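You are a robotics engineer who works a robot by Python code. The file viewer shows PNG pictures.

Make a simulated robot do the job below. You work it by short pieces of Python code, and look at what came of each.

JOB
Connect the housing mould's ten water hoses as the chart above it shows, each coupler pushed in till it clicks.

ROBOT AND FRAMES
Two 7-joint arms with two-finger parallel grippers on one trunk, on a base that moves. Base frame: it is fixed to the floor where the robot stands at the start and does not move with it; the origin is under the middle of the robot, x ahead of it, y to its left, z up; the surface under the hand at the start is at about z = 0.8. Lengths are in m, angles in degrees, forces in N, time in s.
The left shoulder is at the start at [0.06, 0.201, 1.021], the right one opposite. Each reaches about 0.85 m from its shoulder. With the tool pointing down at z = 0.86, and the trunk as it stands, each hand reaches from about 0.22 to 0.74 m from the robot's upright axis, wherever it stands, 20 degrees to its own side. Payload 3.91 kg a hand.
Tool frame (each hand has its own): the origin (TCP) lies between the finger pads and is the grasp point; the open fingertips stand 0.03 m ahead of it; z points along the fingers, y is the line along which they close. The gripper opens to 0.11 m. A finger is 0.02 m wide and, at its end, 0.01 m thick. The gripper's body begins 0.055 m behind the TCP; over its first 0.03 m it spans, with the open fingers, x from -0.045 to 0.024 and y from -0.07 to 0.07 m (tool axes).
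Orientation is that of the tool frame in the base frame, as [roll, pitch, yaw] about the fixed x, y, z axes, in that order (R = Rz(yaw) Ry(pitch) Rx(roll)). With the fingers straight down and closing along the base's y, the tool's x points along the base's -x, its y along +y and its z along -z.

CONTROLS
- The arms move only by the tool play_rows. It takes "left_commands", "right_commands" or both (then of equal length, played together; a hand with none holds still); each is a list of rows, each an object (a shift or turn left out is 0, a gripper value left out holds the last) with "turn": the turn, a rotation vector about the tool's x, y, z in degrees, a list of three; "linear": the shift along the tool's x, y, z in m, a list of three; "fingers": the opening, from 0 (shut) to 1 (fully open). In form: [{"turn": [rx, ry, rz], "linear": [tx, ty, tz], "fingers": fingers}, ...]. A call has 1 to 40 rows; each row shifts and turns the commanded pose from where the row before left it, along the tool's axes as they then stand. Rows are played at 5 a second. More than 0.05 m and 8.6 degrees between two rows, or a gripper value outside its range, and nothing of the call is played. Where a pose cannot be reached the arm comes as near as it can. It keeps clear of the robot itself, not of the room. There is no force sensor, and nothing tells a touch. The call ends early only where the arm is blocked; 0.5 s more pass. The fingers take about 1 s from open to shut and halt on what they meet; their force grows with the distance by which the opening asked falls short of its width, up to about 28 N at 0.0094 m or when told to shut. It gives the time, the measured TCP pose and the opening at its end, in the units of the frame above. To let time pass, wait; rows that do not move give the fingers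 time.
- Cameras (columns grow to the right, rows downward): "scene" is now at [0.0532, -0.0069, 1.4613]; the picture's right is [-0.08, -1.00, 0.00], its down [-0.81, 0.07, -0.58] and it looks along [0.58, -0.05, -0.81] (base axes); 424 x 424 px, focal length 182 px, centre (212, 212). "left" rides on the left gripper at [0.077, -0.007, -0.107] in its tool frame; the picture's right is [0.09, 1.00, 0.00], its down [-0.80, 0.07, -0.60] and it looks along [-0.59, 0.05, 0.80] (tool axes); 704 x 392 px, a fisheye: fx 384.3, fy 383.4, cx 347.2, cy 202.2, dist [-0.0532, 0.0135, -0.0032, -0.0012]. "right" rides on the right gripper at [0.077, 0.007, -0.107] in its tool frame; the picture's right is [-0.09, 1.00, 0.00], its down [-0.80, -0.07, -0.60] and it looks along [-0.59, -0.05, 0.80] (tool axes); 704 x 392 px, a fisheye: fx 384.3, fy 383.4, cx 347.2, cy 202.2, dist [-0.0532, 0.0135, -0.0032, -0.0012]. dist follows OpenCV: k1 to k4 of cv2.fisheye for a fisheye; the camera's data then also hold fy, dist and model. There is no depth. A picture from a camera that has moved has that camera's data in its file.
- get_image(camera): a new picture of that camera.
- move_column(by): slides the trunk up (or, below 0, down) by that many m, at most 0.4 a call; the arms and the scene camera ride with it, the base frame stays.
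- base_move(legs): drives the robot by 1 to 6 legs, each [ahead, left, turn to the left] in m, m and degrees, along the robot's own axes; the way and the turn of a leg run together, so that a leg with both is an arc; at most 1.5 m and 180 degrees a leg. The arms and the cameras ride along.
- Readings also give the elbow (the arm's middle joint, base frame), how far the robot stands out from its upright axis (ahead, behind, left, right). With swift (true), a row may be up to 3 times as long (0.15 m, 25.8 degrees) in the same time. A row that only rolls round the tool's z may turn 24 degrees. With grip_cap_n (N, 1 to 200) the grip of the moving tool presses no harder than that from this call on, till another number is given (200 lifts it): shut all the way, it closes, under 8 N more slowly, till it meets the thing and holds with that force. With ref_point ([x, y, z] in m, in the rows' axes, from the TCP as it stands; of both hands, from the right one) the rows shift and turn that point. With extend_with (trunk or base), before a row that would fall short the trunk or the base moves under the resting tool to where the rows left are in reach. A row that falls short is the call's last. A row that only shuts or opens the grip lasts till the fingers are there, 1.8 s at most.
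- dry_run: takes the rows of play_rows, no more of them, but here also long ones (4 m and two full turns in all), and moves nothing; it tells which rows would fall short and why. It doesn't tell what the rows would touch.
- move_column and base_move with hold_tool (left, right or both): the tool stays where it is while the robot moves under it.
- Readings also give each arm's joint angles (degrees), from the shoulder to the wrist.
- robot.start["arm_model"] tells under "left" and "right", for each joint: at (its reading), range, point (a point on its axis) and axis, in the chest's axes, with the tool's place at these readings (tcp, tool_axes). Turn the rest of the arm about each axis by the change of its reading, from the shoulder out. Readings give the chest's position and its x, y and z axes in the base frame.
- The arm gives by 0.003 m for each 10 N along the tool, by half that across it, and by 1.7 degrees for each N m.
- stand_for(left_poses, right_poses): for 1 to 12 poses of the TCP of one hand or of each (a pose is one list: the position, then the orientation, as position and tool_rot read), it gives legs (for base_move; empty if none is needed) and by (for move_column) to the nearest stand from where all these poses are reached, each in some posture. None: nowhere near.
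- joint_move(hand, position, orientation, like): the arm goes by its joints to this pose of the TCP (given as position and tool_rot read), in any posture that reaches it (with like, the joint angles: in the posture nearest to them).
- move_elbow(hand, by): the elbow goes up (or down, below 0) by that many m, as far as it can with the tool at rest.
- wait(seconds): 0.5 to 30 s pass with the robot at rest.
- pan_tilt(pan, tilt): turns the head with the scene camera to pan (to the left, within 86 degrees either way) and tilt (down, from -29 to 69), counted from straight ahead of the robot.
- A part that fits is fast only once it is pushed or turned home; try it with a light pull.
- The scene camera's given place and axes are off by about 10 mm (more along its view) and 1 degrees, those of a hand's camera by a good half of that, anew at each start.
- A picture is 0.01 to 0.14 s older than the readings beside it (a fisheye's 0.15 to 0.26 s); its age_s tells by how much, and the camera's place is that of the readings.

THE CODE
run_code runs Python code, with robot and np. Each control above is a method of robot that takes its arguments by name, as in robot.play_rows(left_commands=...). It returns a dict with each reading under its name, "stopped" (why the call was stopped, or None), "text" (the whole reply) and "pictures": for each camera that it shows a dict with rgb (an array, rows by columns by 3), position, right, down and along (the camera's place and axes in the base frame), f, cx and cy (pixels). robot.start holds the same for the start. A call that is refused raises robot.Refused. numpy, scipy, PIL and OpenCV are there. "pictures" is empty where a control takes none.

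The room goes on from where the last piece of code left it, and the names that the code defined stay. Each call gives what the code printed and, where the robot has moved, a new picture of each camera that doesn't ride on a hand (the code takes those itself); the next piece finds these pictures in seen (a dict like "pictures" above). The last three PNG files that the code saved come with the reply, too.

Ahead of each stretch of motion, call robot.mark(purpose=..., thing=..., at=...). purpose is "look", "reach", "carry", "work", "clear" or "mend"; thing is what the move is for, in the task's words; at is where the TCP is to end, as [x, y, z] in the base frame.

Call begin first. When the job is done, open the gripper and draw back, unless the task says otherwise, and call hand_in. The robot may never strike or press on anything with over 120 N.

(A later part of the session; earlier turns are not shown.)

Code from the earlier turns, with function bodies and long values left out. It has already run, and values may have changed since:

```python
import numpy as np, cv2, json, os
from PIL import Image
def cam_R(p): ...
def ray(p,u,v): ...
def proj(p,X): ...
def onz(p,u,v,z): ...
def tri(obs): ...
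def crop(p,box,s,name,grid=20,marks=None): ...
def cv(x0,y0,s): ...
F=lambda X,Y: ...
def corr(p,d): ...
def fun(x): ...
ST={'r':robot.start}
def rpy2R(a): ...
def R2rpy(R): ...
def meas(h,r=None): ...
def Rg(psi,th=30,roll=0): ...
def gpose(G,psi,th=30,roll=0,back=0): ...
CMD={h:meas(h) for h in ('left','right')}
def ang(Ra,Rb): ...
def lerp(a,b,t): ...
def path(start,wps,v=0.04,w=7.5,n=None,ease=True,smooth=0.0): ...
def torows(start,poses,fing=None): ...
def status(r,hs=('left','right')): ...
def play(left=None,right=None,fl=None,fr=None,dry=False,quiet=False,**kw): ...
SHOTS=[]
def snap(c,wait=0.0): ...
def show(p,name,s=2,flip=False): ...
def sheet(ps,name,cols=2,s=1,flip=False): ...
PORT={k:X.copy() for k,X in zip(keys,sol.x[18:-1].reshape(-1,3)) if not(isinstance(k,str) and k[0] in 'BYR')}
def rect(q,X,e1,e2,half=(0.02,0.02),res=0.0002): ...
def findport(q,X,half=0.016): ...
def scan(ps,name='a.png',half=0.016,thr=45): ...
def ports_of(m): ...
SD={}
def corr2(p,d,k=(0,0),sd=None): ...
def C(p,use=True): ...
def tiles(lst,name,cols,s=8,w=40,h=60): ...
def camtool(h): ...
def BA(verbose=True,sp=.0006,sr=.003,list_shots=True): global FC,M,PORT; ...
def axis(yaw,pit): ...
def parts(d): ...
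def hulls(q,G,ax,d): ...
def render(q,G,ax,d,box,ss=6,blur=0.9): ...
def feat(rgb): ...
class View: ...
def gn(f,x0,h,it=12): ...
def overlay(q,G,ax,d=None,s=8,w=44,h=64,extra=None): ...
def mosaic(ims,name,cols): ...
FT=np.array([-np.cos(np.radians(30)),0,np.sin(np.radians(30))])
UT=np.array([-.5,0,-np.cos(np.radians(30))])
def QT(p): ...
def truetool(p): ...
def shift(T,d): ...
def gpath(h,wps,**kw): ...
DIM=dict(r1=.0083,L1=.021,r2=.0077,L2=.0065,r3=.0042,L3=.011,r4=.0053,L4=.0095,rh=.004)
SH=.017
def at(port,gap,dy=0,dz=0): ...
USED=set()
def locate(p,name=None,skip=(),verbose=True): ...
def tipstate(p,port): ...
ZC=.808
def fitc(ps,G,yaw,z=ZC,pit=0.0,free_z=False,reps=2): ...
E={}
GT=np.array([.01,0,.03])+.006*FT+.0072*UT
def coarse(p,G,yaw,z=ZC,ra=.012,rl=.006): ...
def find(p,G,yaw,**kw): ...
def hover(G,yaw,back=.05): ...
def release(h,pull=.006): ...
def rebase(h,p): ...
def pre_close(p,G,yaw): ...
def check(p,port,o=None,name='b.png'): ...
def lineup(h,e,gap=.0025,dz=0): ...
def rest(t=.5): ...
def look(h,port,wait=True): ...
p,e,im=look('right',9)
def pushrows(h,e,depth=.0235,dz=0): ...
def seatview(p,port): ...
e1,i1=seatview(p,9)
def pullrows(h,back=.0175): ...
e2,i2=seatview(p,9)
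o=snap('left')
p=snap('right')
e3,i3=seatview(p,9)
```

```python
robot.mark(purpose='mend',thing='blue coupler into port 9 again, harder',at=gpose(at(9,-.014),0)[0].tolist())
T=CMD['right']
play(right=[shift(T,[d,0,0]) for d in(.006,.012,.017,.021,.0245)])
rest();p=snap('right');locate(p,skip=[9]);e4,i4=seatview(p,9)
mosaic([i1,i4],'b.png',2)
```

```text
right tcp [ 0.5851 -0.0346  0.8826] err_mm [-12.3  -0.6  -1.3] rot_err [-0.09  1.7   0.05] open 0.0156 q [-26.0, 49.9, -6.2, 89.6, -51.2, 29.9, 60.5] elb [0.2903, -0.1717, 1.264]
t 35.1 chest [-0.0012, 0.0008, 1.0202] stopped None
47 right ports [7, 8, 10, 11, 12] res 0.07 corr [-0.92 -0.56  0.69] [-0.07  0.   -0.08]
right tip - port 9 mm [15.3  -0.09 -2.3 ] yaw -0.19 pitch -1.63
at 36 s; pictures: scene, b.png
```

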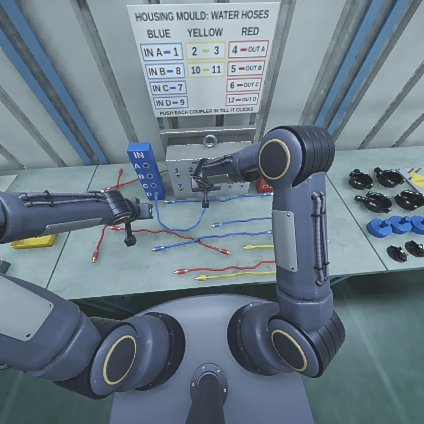

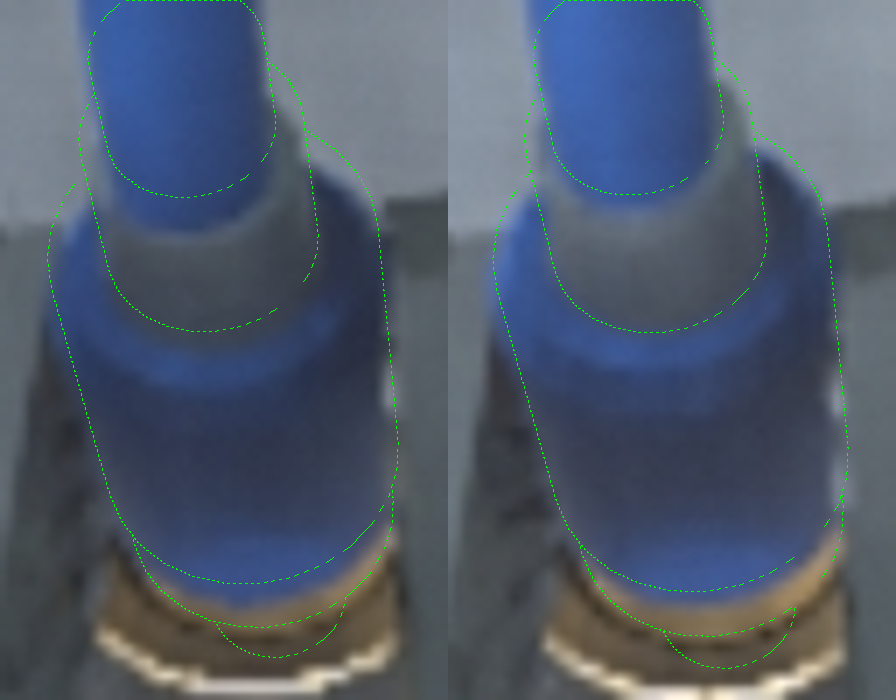

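```python
def ringov(p,k,hs,s=12,w=56,h=56,cpl=None):
    q=C(p);c=proj(q,PORT[k]);x0,y0=int(c[0]-w/2),int(c[1]-h/2)
    im=np.array(Image.fromarray(q['rgb']).crop((x0,y0,x0+w,y0+h)).resize((w*s,h*s),Image.BICUBIC))
    th=np.linspace(0,2*np.pi,60)
    for hh,r,col in hs:
        uv=(proj(q,PORT[k]+np.stack([0*th-hh,r*np.cos(th),r*np.sin(th)],1))-[x0,y0]+.5)*s
        for u in uv: cv2.circle(im,(int(u[0]),int(u[1])),1,col,-1)
    return im
hs=[(0,.0049,(255,0,0)),(.001,.009,(0,255,0)),(.001,.0122,(0,255,0))]
hs2=[(SH-.0105,.0083,(255,0,255)),(SH+.0095,.0083,(255,0,255)),(.001,.0122,(0,255,0))]
mosaic([ringov(SHOTS[36],10,hs,s=8,w=64,h=76),ringov(SHOTS[9],'IB',hs,s=8,w=64,h=76),ringov(SHOTS[44],12,hs,s=8,w=64,h=76),ringov(SHOTS[37],'ID',hs2,s=8,w=64,h=76),ringov(SHOTS[42],'ID',hs2,s=8,w=64,h=76),ringov(SHOTS[45],'ID',hs2,s=8,w=64,h=76)],'a.png',3)
```

```text
at 36 s; pictures: a.png
```

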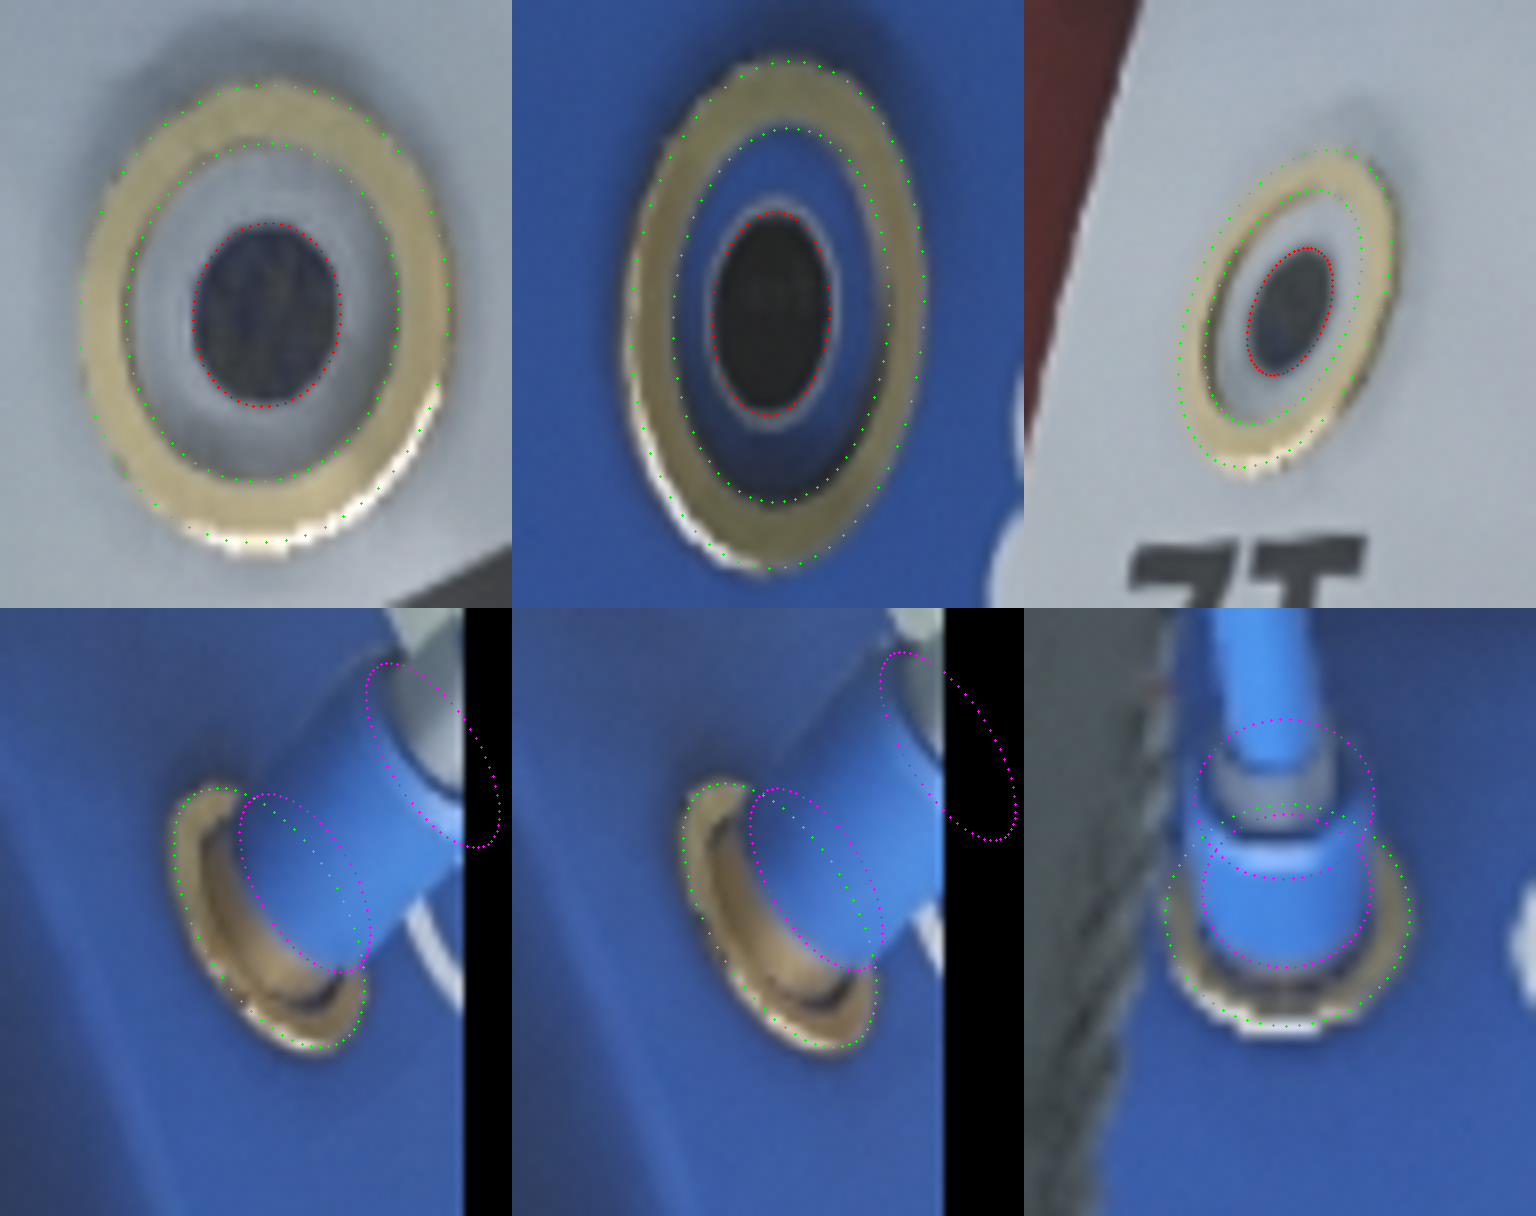

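```python
dcmd=27.6;log=[];ims=[]
for tgt in(14.5,10.5,8.5,7,5.5,4):
    d=(tgt-dcmd)/1e3;T=CMD['right']
    play(right=[shift(T,[d*f,0,0]) for f in((.5,1) if abs(d)>.005 else (1,))],quiet=True);dcmd=tgt
    rest();p=snap('right');locate(p,skip=[9],verbose=False);print('cmd',tgt,ST['r']['chest position'],ST['r']['right_opening'],end=' ')
    e,im=seatview(p,9);ims.append(im[250:]);log.append(e[0]*1e3)
    if e[0]*1e3<log[0]-2.5: break
mosaic(ims,'b.png',3)
```

```text
cmd 14.5 [0.0023, 0.0013, 1.0206] 0.0155 right tip - port 9 mm [15.23 -0.08 -2.09] yaw -0.22 pitch -0.45
cmd 10.5 [0.0036, 0.0003, 1.0214] 0.0154 right tip - port 9 mm [15.12 -0.09 -1.73] yaw -0.16 pitch 0.28
cmd 8.5 [0.0035, 0.0003, 1.0215] 0.0153 right tip - port 9 mm [13.28 -0.09 -0.88] yaw -0.12 pitch 0.44
cmd 7 [0.0035, 0.0003, 1.0215] 0.015 right tip - port 9 mm [11.59 -0.1  -0.68] yaw -0.11 pitch 0.44
at 40 s; pictures: scene, b.png
```

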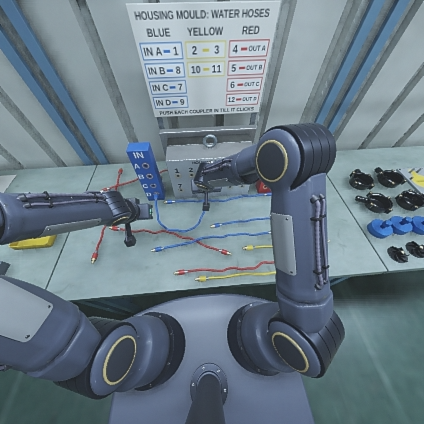

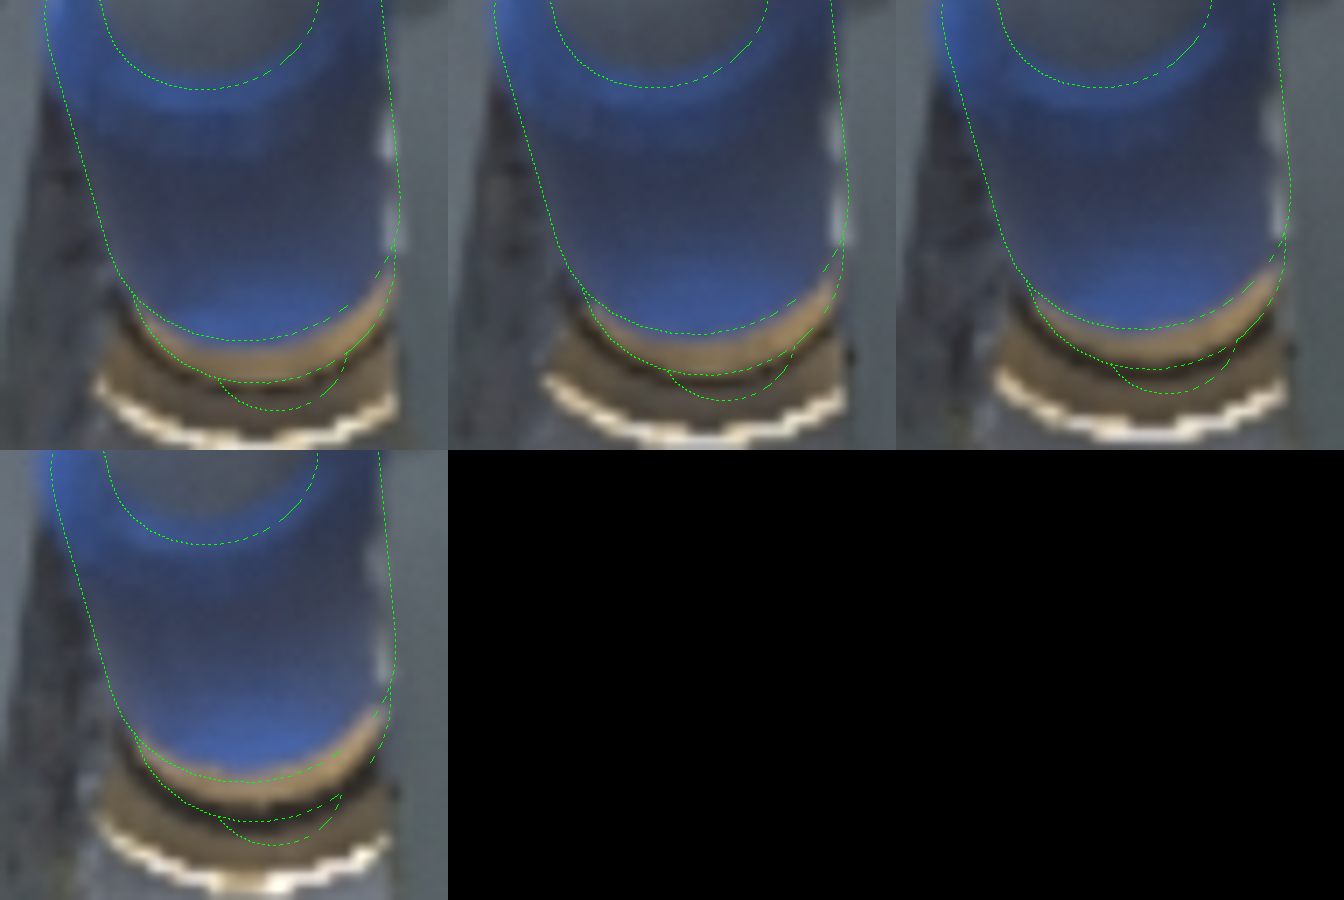

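```python
ims=[]
for tgt in(14,16,18,20,22,24):
    d=(tgt-dcmd)/1e3;T=CMD['right']
    play(right=[shift(T,[d*f,0,0]) for f in((.5,1) if abs(d)>.005 else (1,))],quiet=True);dcmd=tgt
    rest();p=snap('right');locate(p,skip=[9],verbose=False);print('cmd',tgt,ST['r']['chest position'],ST['r']['right_opening'],end=' ')
    e,im=seatview(p,9);ims.append(im[250:])
mosaic(ims,'b.png',3)
for i in(19,21,23,25,27,29,31): print(i,truetool(SHOTS[i])[0])
```

```text
cmd 14 [0.0012, 0.0006, 1.0199] 0.015 right tip - port 9 mm [11.57 -0.1  -0.73] yaw -0.23 pitch -0.10
cmd 16 [0.0018, 0.0007, 1.0203] 0.015 right tip - port 9 mm [11.58 -0.1  -0.78] yaw -0.25 pitch -0.53
cmd 18 [0.0017, 0.0007, 1.0203] 0.015 right tip - port 9 mm [13.02 -0.07 -0.87] yaw -0.22 pitch -0.69
cmd 20 [0.0016, 0.0007, 1.0203] 0.015 right tip - port 9 mm [14.87 -0.04 -0.9 ] yaw -0.18 pitch -0.70
cmd 22 [0.0003, 0.0001, 1.0212] 0.015 right tip - port 9 mm [14.92 -0.06 -0.92] yaw -0.24 pitch -0.77
cmd 24 [-0.0001, 0.0002, 1.0212] 0.015 right tip - port 9 mm [14.94 -0.14 -1.01] yaw -0.28 pitch -1.03
19 [ 0.4844 -0.0362  0.901 ]
21 [ 0.4844 -0.0362  0.9011]
23 [ 0.4838 -0.0362  0.9011]
25 [ 0.4835 -0.0363  0.901 ]
27 [ 0.4837 -0.0363  0.9011]
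29 [ 0.483  -0.0363  0.9015]
31 [ 0.4855 -0.0367  0.9004]
at 46 s; pictures: scene, b.png
```

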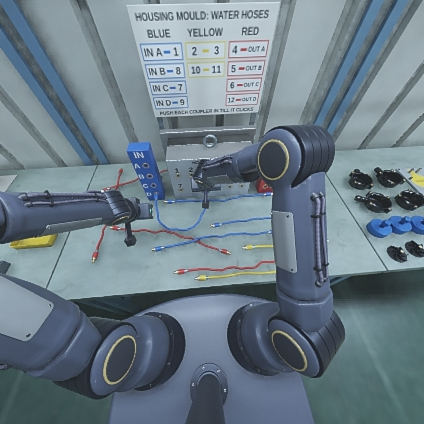

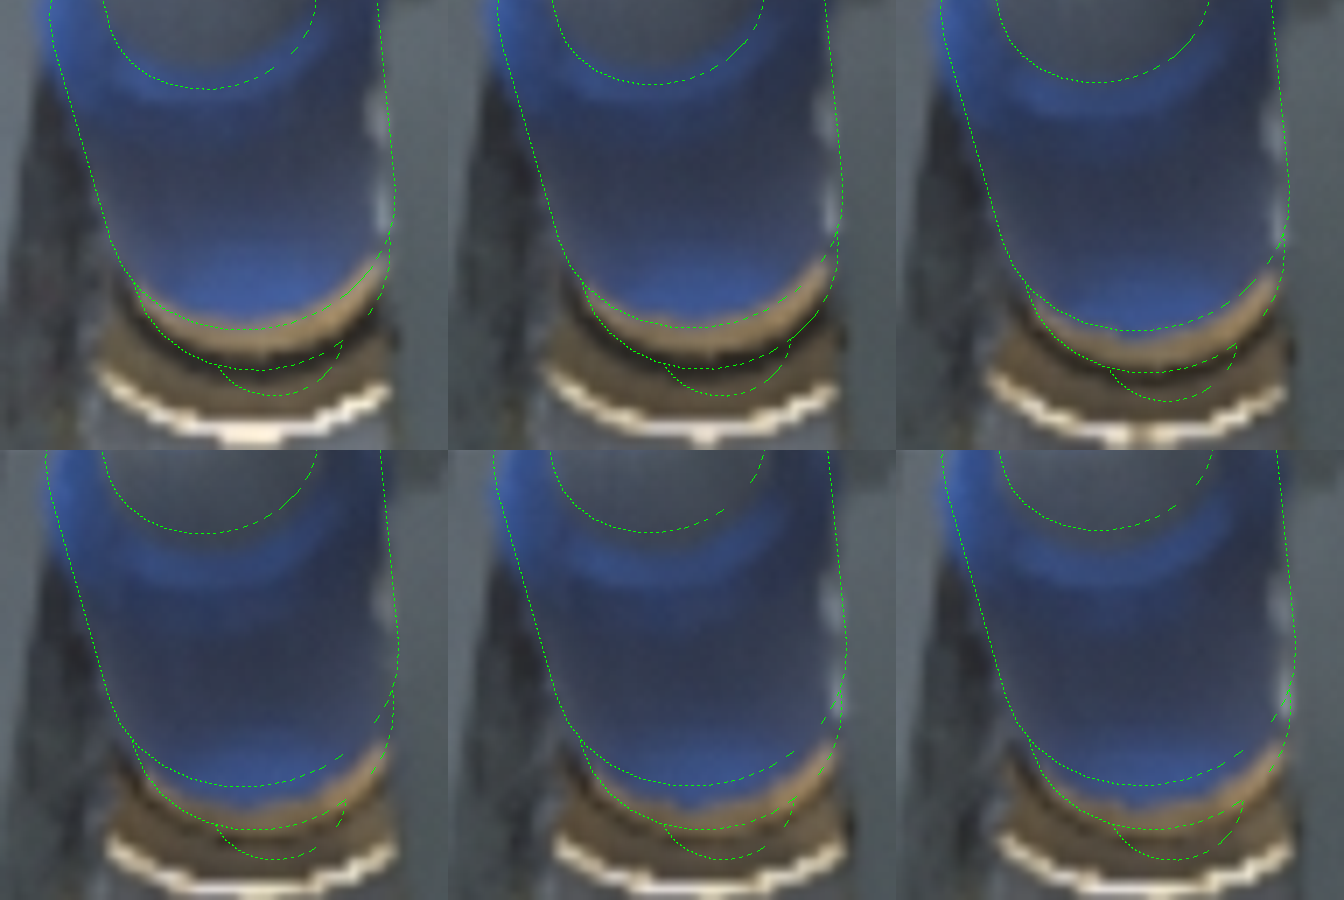

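```python
o=snap('left');locate(o)
X=np.array([1.,0,0])
ims=[overlay(C(o),PORT[9]-[SH-d,0,0],X,w=56,h=56,s=8) for d in(0,.003)]+[overlay(C(o),PORT['ID']-[SH,0,0],X,w=56,h=56,s=8)]
ims+=[overlay(C(SHOTS[i]),PORT['ID']-[SH,0,0],X,w=56,h=56,s=8) for i in(27,29,31)]
mosaic(ims,'a.png',3)
```

```text
58 left ports [7, 8, 10, 11, 'IC'] res 0.1 corr [ 0.13 -0.45 -0.13] [-0.18  0.    0.1 ]
at 46 s; pictures: a.png
```

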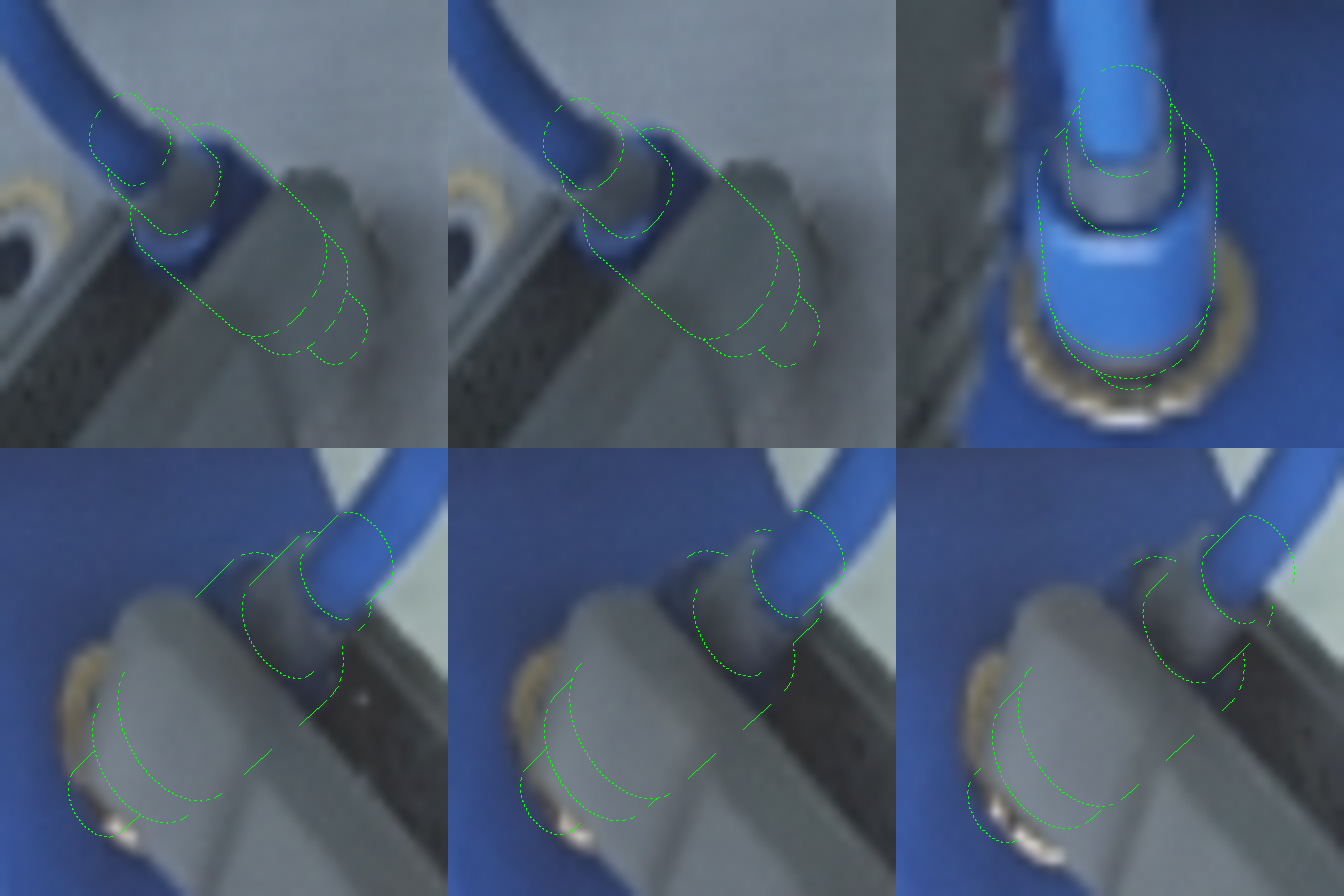

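```python
HAND={h:(GT-.001*FT+.0006*UT,FT.copy()) for h in('left','right')}
T=CMD['right']
play(right=[shift(T,[d,0,0]) for d in(-.006,-.0115)],quiet=True)
rest();p=snap('right');locate(p,skip=[9],verbose=False);e,im=seatview(p,9)
USED.add(9)
def leave(h,lag=.0025,up=(-.02,0,.028)):
    T=shift(CMD[h],[lag,0,0]);return [T,T,T],shift(T,up)
def cont(first,wps,**kw):
    """go on from the last pose of first through way points given for the coupler's centre"""
    T=first[-1];s=(T[0]+T[1]@GT,T[1])
    W=[(w[0]+w[1]@GT,w[1]) if isinstance(w[1],np.ndarray) else (np.array(w[0],float),Rg(*w[1:])) for w in wps]
    return first+[(p-R@GT,R) for p,R in path(s,W,**kw)]
robot.mark(purpose='mend',thing='IN D coupler, press home again; right hand clears port 9',at=gpose(at('ID',-.012),0)[0].tolist())
rebase('left',o)
r0,r1=leave('right')
pr=cont(r0,[r1,([.47,-.13,.905],-30),hover(E['B3R'][0],E['B3R'][1])],smooth=1)
gD=at('ID',-.012,dz=-.001)
pl=gpath('left',[hover(gD,0,.03),(gD,0)],smooth=1,v=.03)
play(pl,pr,fl=.3,fr=[.3]*8+[.36])
rest();a=[snap('left'),snap('right')]
for p in a: locate(p)
e,ims=check(a[0],'ID',name=None)
g,y,im=find(a[1],*E['B3R']);E['B3R']=(g,y)
sheet(a,'a.png',cols=1,s=2,flip=True);mosaic(ims,'b.png',1)
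```

```text
right tip - port 9 mm [13.98 -0.13 -0.26] yaw -0.28 pitch -0.00
left tcp [0.5813 0.1826 0.8679] err_mm [ 0.5 -0.5 -1.7] rot_err [ 0.17  0.2  -0.  ] open 0.0332 q [-6.9, 40.2, -4.3, 100.1, -61.4, 19.4, 54.3] elb [0.2778, 0.2646, 1.2716]
right tcp [ 0.395  -0.2529  0.8733] err_mm [-1.8  0.5 -1.8] rot_err [ 0.01 -0.17 -0.32] open 0.0393 q [-38.9, 38.0, -35.8, 118.5, -43.2, 44.3, 130.9] elb [0.2221, -0.1692, 1.3168]
t 51.0 chest [0.0019, 0.0009, 1.0205] stopped None
60 left ports [7] res 0.02 corr [0.33 0.05 0.8 ] [-0.04 -0.01  0.02]
61 right ports ['OD', 'OC'] res 0.06 corr [-0.08  0.24 -0.37] [0.05 0.01 0.02]
left tip - port ID mm [11.01 -0.6  -0.87] yaw -0.07 pitch -0.14
fit [ 0.3981 -0.2929  0.808 ] yaw -87.4 pitch 0.0 rms 0.90
at 51 s; pictures: scene, a.png, b.png
```

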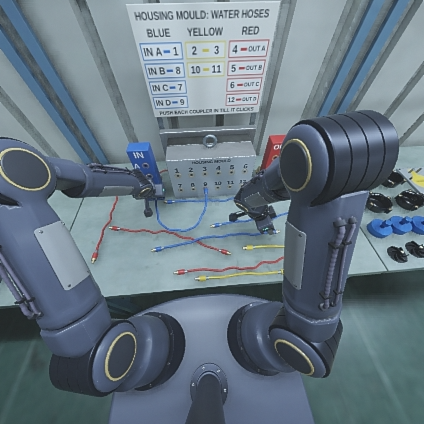

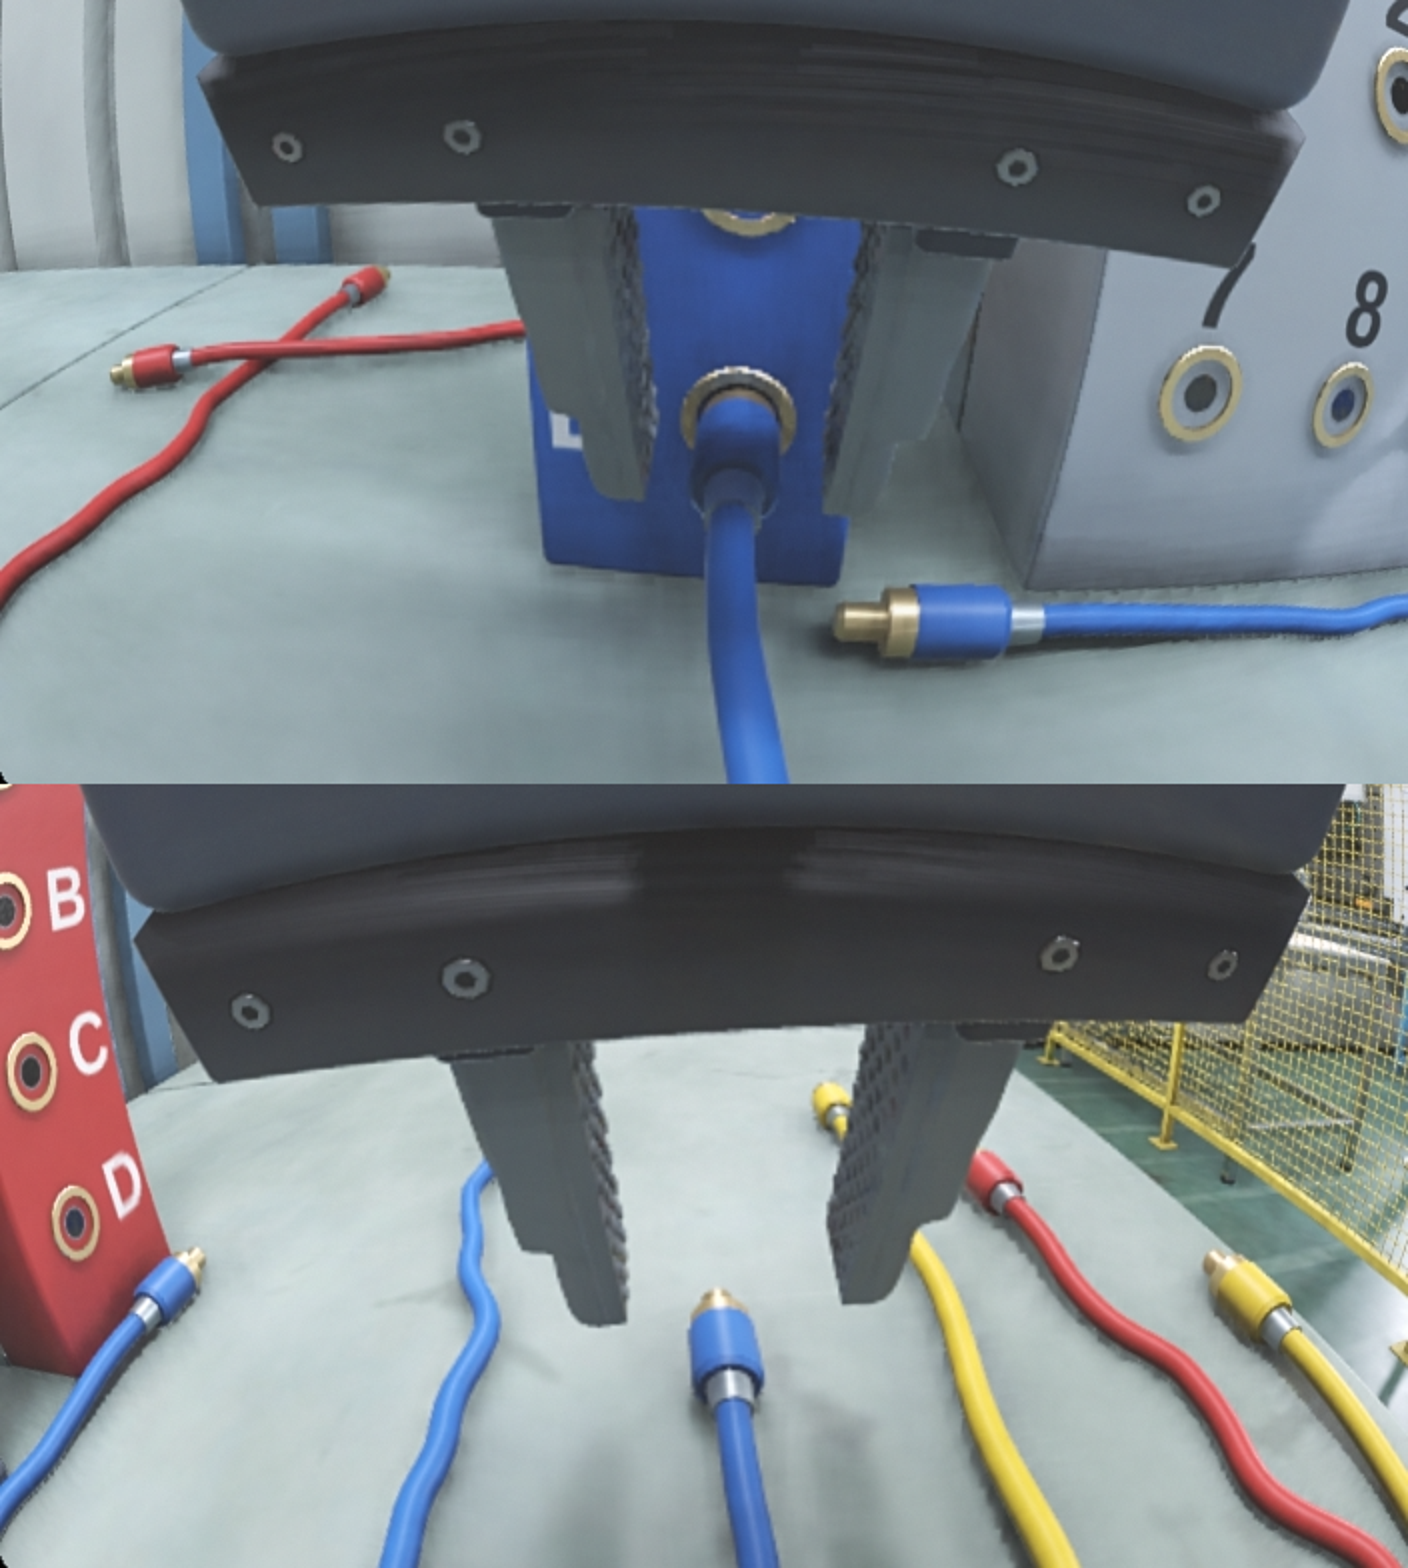

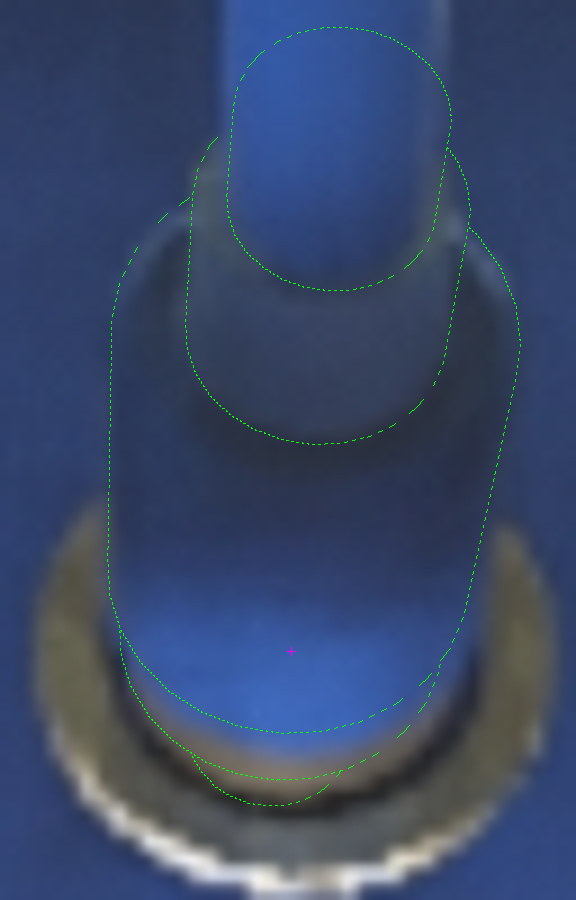

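```python
T=shift(CMD['left'],[0,.0006,.0005])
play(left=[T]*4,fl=0,quiet=True)
rest();p=snap('left');locate(p,skip=['ID'],verbose=False);e0,i0=seatview(p,'ID')
play(left=[shift(T,[d,0,0]) for d in(.004,.008,.0105)],quiet=True)
rest();p=snap('left');locate(p,skip=['ID'],verbose=False);e1,i1=seatview(p,'ID')
play(left=[shift(T,[d,0,0]) for d in(.004,(e1[0]-e0[0])-.002)],quiet=True)
rest();p=snap('left');locate(p,skip=['ID'],verbose=False);e2,i2=seatview(p,'ID')
print(ST['r']['left_opening'])
mosaic([i0,i1,i2],'b.png',3)
```

```text
left tip - port ID mm [11.09  0.02 -0.68] yaw -0.01 pitch -0.18
left tip - port ID mm [12.48 -0.64 -1.28] yaw 0.22 pitch -1.31
left tip - port ID mm [12.15 -0.38 -0.88] yaw 0.06 pitch -0.03
0.0156
at 56 s; pictures: scene, b.png
```

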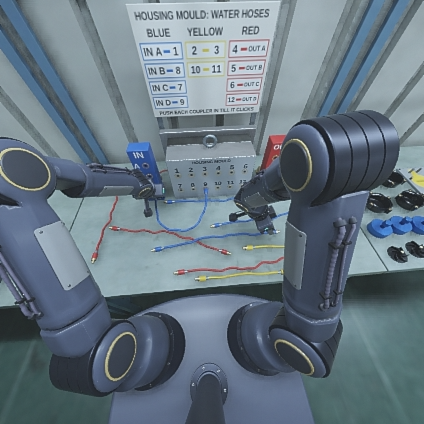

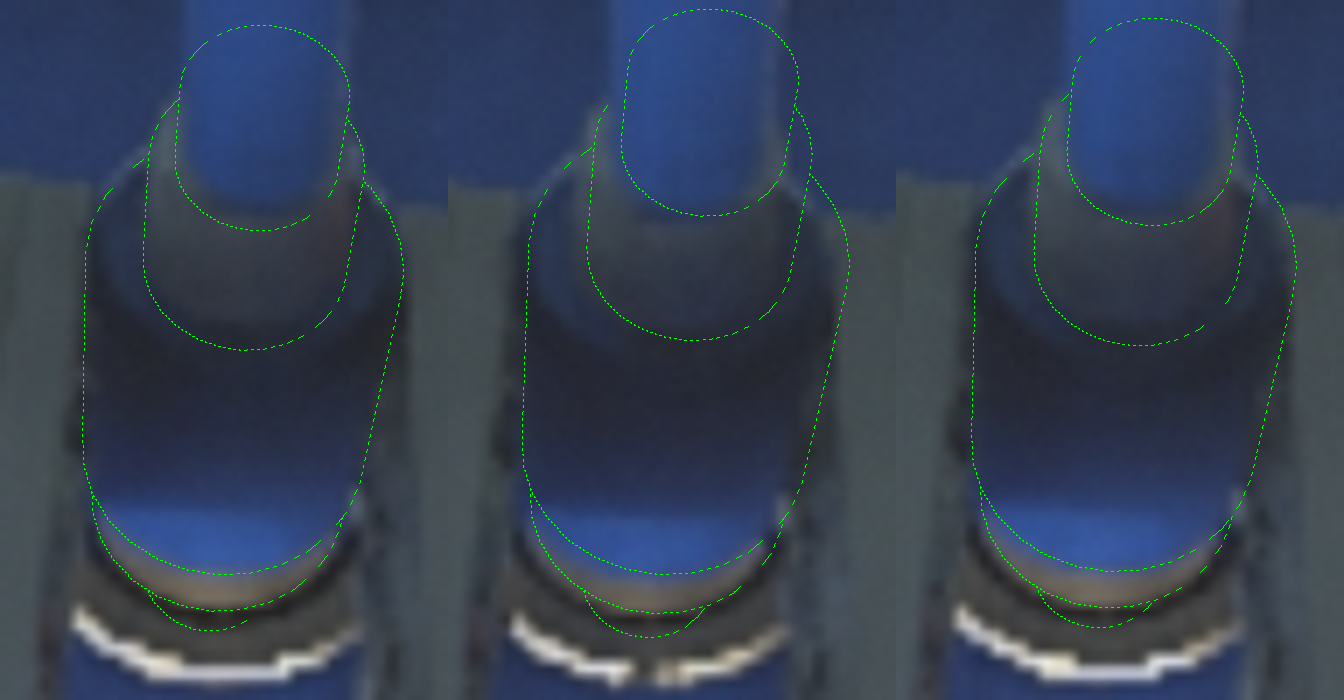

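```python
def fuse(p,verbose=True):
    o=locate(p,verbose=verbose);h=p['cam']
    if len(o)<2:
        SD.pop(p['id'],None);T=truetool(p)
        m=.45*T[0]+.25*meas(h)[0]+.3*CMD[h][0]
        if verbose: print('  cam-cmd',np.round((T[0]-CMD[h][0])*1e3,1),'read-cmd',np.round((meas(h)[0]-CMD[h][0])*1e3,1))
        SD[p['id']]=np.r_[m-T[0],0,0,0]
    return p
robot.mark(purpose='reach',thing='blue hose for IN C - 7, both couplers',at=gpose(*E['B3L'])[0].tolist())
l0,l1=leave('left',.002)
pl=cont(l0,[l1,([.47,.175,.905],35),hover(*E['B3L'])],smooth=1)
play(left=pl,fl=[.3]*8+[.36])
rest();a=[fuse(snap('left')),fuse(snap('right'))]
ims=[]
for p,k in zip(a,('B3L','B3R')):
    g,y,im=find(p,*E[k]);E[k]=(g,y);ims+=im
sheet(a,'a.png',cols=1,s=2,flip=True);mosaic(ims,'b.png',2)
```

```text
left tcp [0.3694 0.1246 0.8752] err_mm [ 0.2 -1.4  0.1] rot_err [ 0.27  0.21 -0.04] open 0.039 q [-42.0, 44.0, -16.7, 110.7, -33.5, 61.6, 151.7] elb [0.2351, 0.1371, 1.3015]
t 60.4 chest [0.0025, -0.0012, 1.0204] stopped None
no ports seen
  cam-cmd [-0.2 -1.8  0.5] read-cmd [ 0.2 -1.3  0.1]
66 right ports ['OD', 'OC'] res 0.05 corr [ 0.03  0.42 -0.33] [0.05 0.01 0.04]
fit [0.3634 0.1553 0.808 ] yaw 97.9 pitch 0.0 rms 2.41
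fit [ 0.398 -0.293  0.808] yaw -87.4 pitch 0.0 rms 0.90
at 61 s; pictures: scene, a.png, b.png
```

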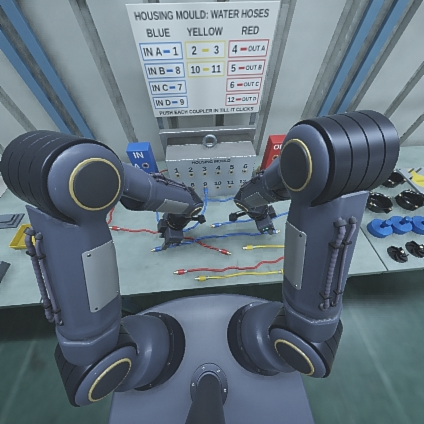

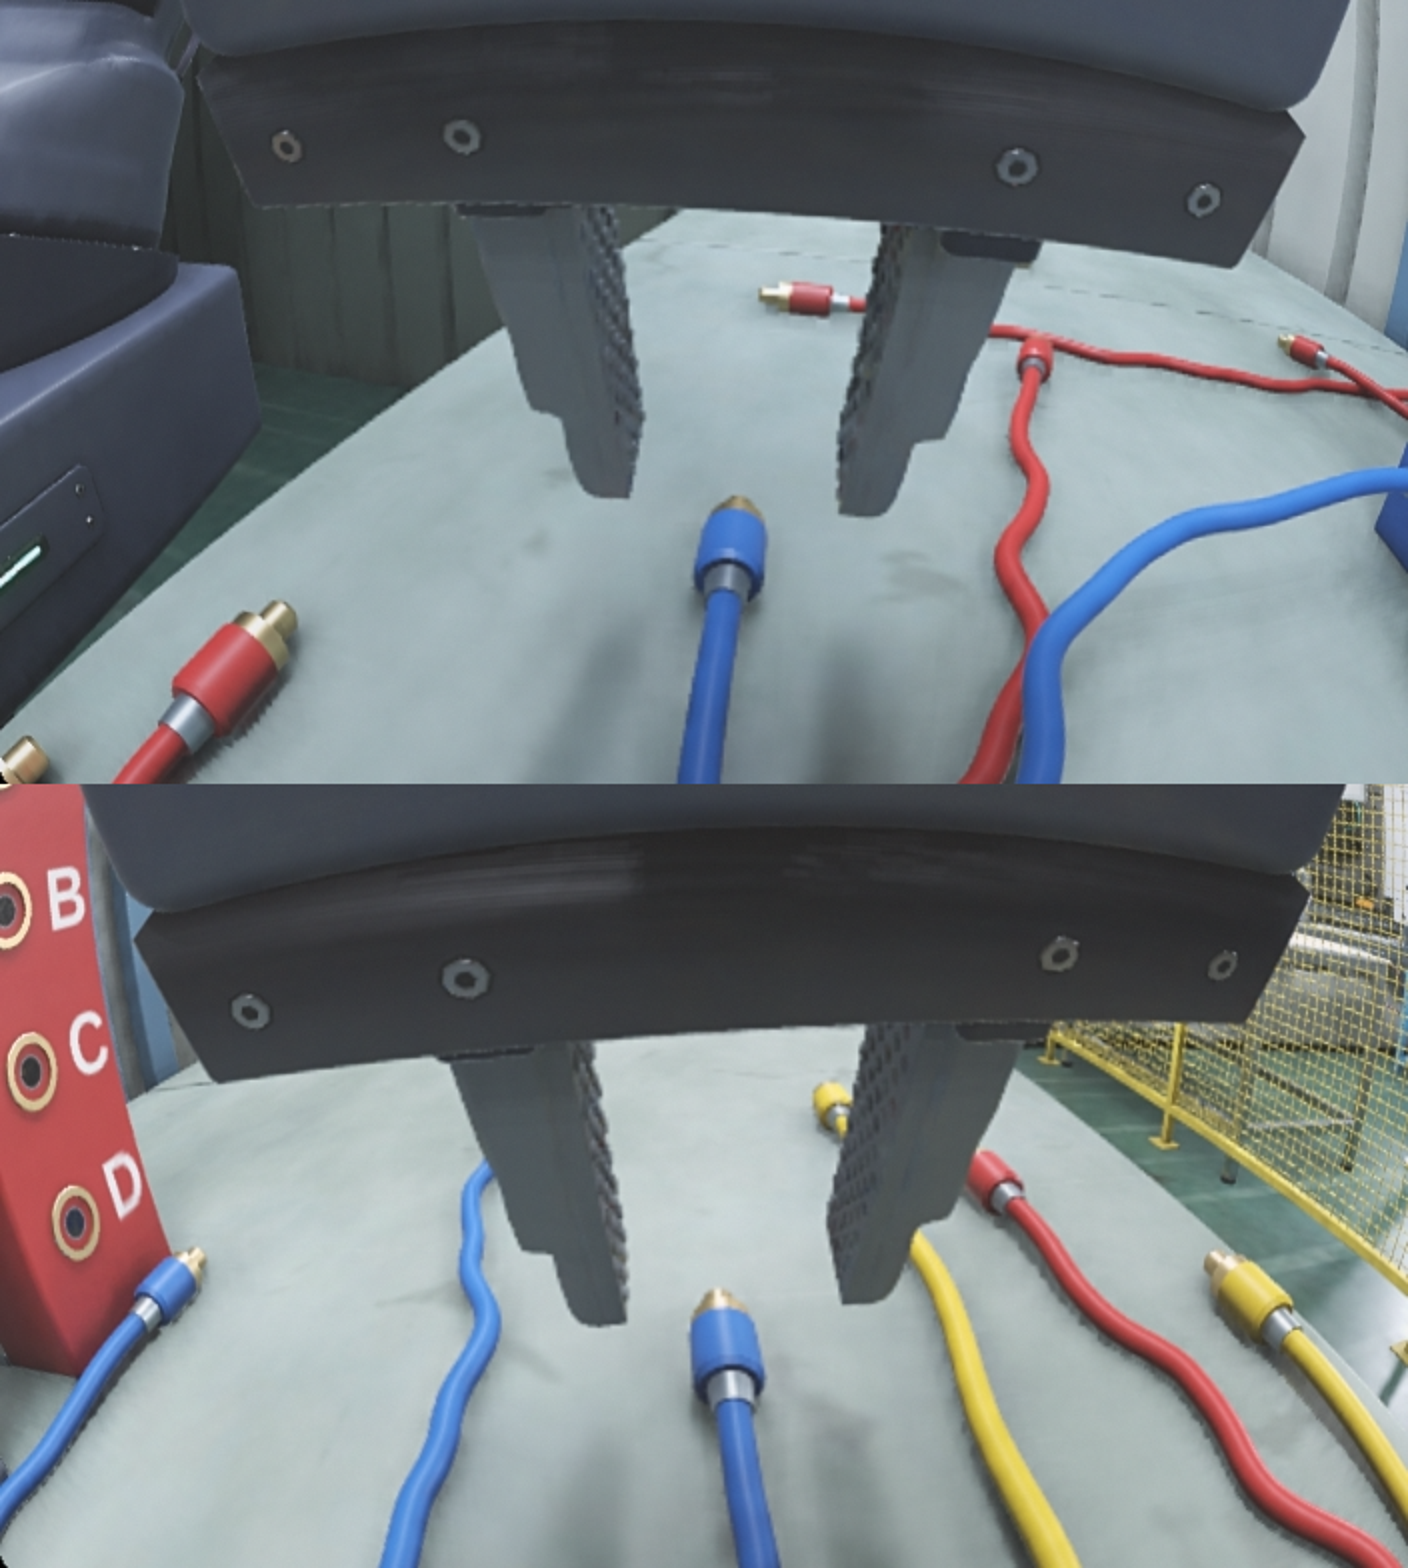

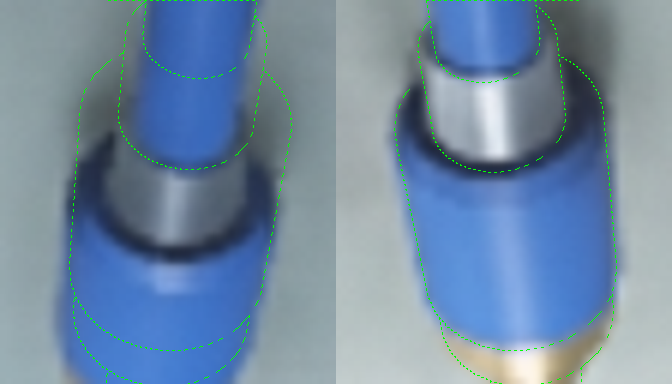

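```python
def coarse(p,G,yaw,z=ZC,ra=.012,rl=.006):
    q=C(p);ax=axis(np.radians(yaw),0);lat=np.array([-ax[1],ax[0],0]);G=np.array([G[0],G[1],z])
    d=np.linalg.norm(G-q['position']);v=View(q,G,ax,DIM,m=int(5+.008*384/d))
    B=v.F.reshape(-1,2);bg=np.median(B,0);dist=np.linalg.norm(B-bg,axis=1)
    col=np.median(B[dist>np.percentile(dist,90)],0)
    c=np.array([col,bg+[7,-7],bg+[1,2],bg]);best=None
    for s in np.arange(-ra,ra+1e-6,.002):
        for l in np.arange(-rl,rl+1e-6,.002):
            r=render(q,G+s*ax+l*lat,ax,DIM,v.box,ss=2).reshape(-1,4)@c-B;k=(r**2).sum()
            if best is None or k<best[0]: best=(k,G+s*ax+l*lat)
    return best[1]
def fitc(ps,G,yaw,z=ZC,pit=0.0,free_z=False,reps=2):
    x=np.array([G[0],G[1],np.radians(yaw)]+([z,pit] if free_z else []))
    def un(x): return (np.array([x[0],x[1],x[3] if free_z else z]),axis(x[2],x[4] if free_z else pit))
    for rep in range(reps):
        V=[View(C(p),*un(x),DIM) for p in ps]
        x,r=gn(lambda x:np.concatenate([v.res(*un(x),DIM) for v in V]),x,[3e-4,3e-4,.02]+([3e-4,.02] if free_z else []),it=8)
    G,ax=un(x);print('fit',G,'yaw %.1f'%np.degrees(x[2]),'pitch %.1f'%np.degrees(np.arcsin(ax[2])),'rms %.2f'%np.sqrt((r**2).mean()))
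    return G,np.degrees(x[2]),[overlay(v.q,G,ax,w=64,h=88,s=5) for v in V]
g,y,im=find(a[0],[.3637,.1629],98);E['B3L']=(g,y)
g,y,im2=find(a[1],*E['B3R'])
mosaic(im+im2,'b.png',2)
```

```text
fit [0.3621 0.1659 0.808 ] yaw 97.4 pitch 0.0 rms 0.96
fit [ 0.398 -0.293  0.808] yaw -87.4 pitch 0.0 rms 0.90
at 61 s; pictures: b.png
```

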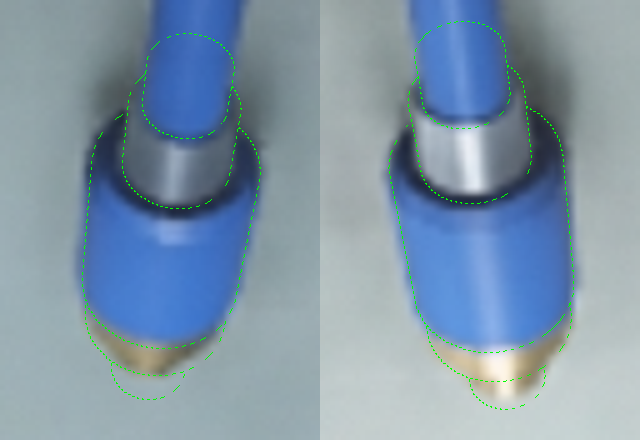

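```python
for k,p,ids in(('B3L',a[0],[1,2]),('B3R',a[1],[2,1])):
    fitc([SHOTS[i] for i in ids]+[p],E[k][0],E[k][1],z=.8095,free_z=True)
fitc([SHOTS[i] for i in(1,16,32,45,60)],[.5928,.13],89.5,z=.8095,free_z=True)
fitc([SHOTS[i] for i in(2,17,44,66)],[.596,-.325],-90,z=.8095,free_z=True)
```

```text
fit [0.3628 0.1618 0.8106] yaw 97.4 pitch -4.0 rms 0.75
fit [ 0.3981 -0.2896  0.8105] yaw -87.5 pitch -0.7 rms 0.80
fit [0.5907 0.1308 0.8093] yaw 90.2 pitch -2.3 rms 0.84
fit [ 0.5951 -0.3242  0.8091] yaw -91.5 pitch 1.3 rms 2.38
at 61 s; pictures: none, as the robot has not moved
```

```python
ZC=.8097
GT=np.array([.01,0,.03])+.0047*FT+.0074*UT
HAND={h:(GT.copy(),FT.copy()) for h in('left','right')}
def find(p,G,yaw,z=None,**kw):
    z=z or ZC;return fitc([p],coarse(p,G,yaw,z=z,**kw),yaw,z=z)
def descend(tg,shots,fing=None):
    P_={}
    for p in shots:
        h=p['cam'];g,y,im=find(p,*tg[h],ra=.006,rl=.004);tg[h]=(g,y);rebase(h,p);P_[h]=gpath(h,[(g,y)],v=.02)
    play(**P_,fl=fing,fr=fing,quiet=True);rest()
    out={};ims=[]
    for h in P_:
        p=fuse(snap(h));T=truetool(p);g,y,im=fitc([p],*tg[h],z=ZC);e=g-(T[0]+T[1]@GT);ax=axis(np.radians(y),0)
        print(h,'coupler - grip: along %.1f across %.1f up %.1f mm, yaw off %.1f'%(e@ax*1e3,(ax[0]*e[1]-ax[1]*e[0])*1e3,e[2]*1e3,y-np.degrees(np.arctan2(*(T[1]@FT)[1::-1]))))
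        out[h]=e;ims+=im+[overlay(QT(p),GT,FT,w=64,h=88,s=5)]
    mosaic(ims,'b.png',len(ims));return out
tg={'left':E['B3L'],'right':E['B3R']}
ee=descend(tg,a)
```

```text
fit [0.3625 0.1634 0.8097] yaw 97.4 pitch 0.0 rms 1.03
fit [ 0.3981 -0.2908  0.8097] yaw -87.5 pitch 0.0 rms 0.90
no ports seen
  cam-cmd [-0.7 -0.6 -1.1] read-cmd [ 0.8  0.  -0.7]
fit [0.3623 0.1629 0.8097] yaw 97.5 pitch 0.0 rms 1.25
left coupler - grip: along -0.2 across 0.1 up 0.7 mm, yaw off -0.2
no ports seen
  cam-cmd [-0.7 -0.9 -0.1] read-cmd [-2.2 -0.9 -0.6]
fit [ 0.3977 -0.2888  0.8097] yaw -87.6 pitch 0.0 rms 1.03
right coupler - grip: along -2.6 across 0.5 up 0.2 mm, yaw off -0.3
at 63 s; pictures: scene, b.png
```

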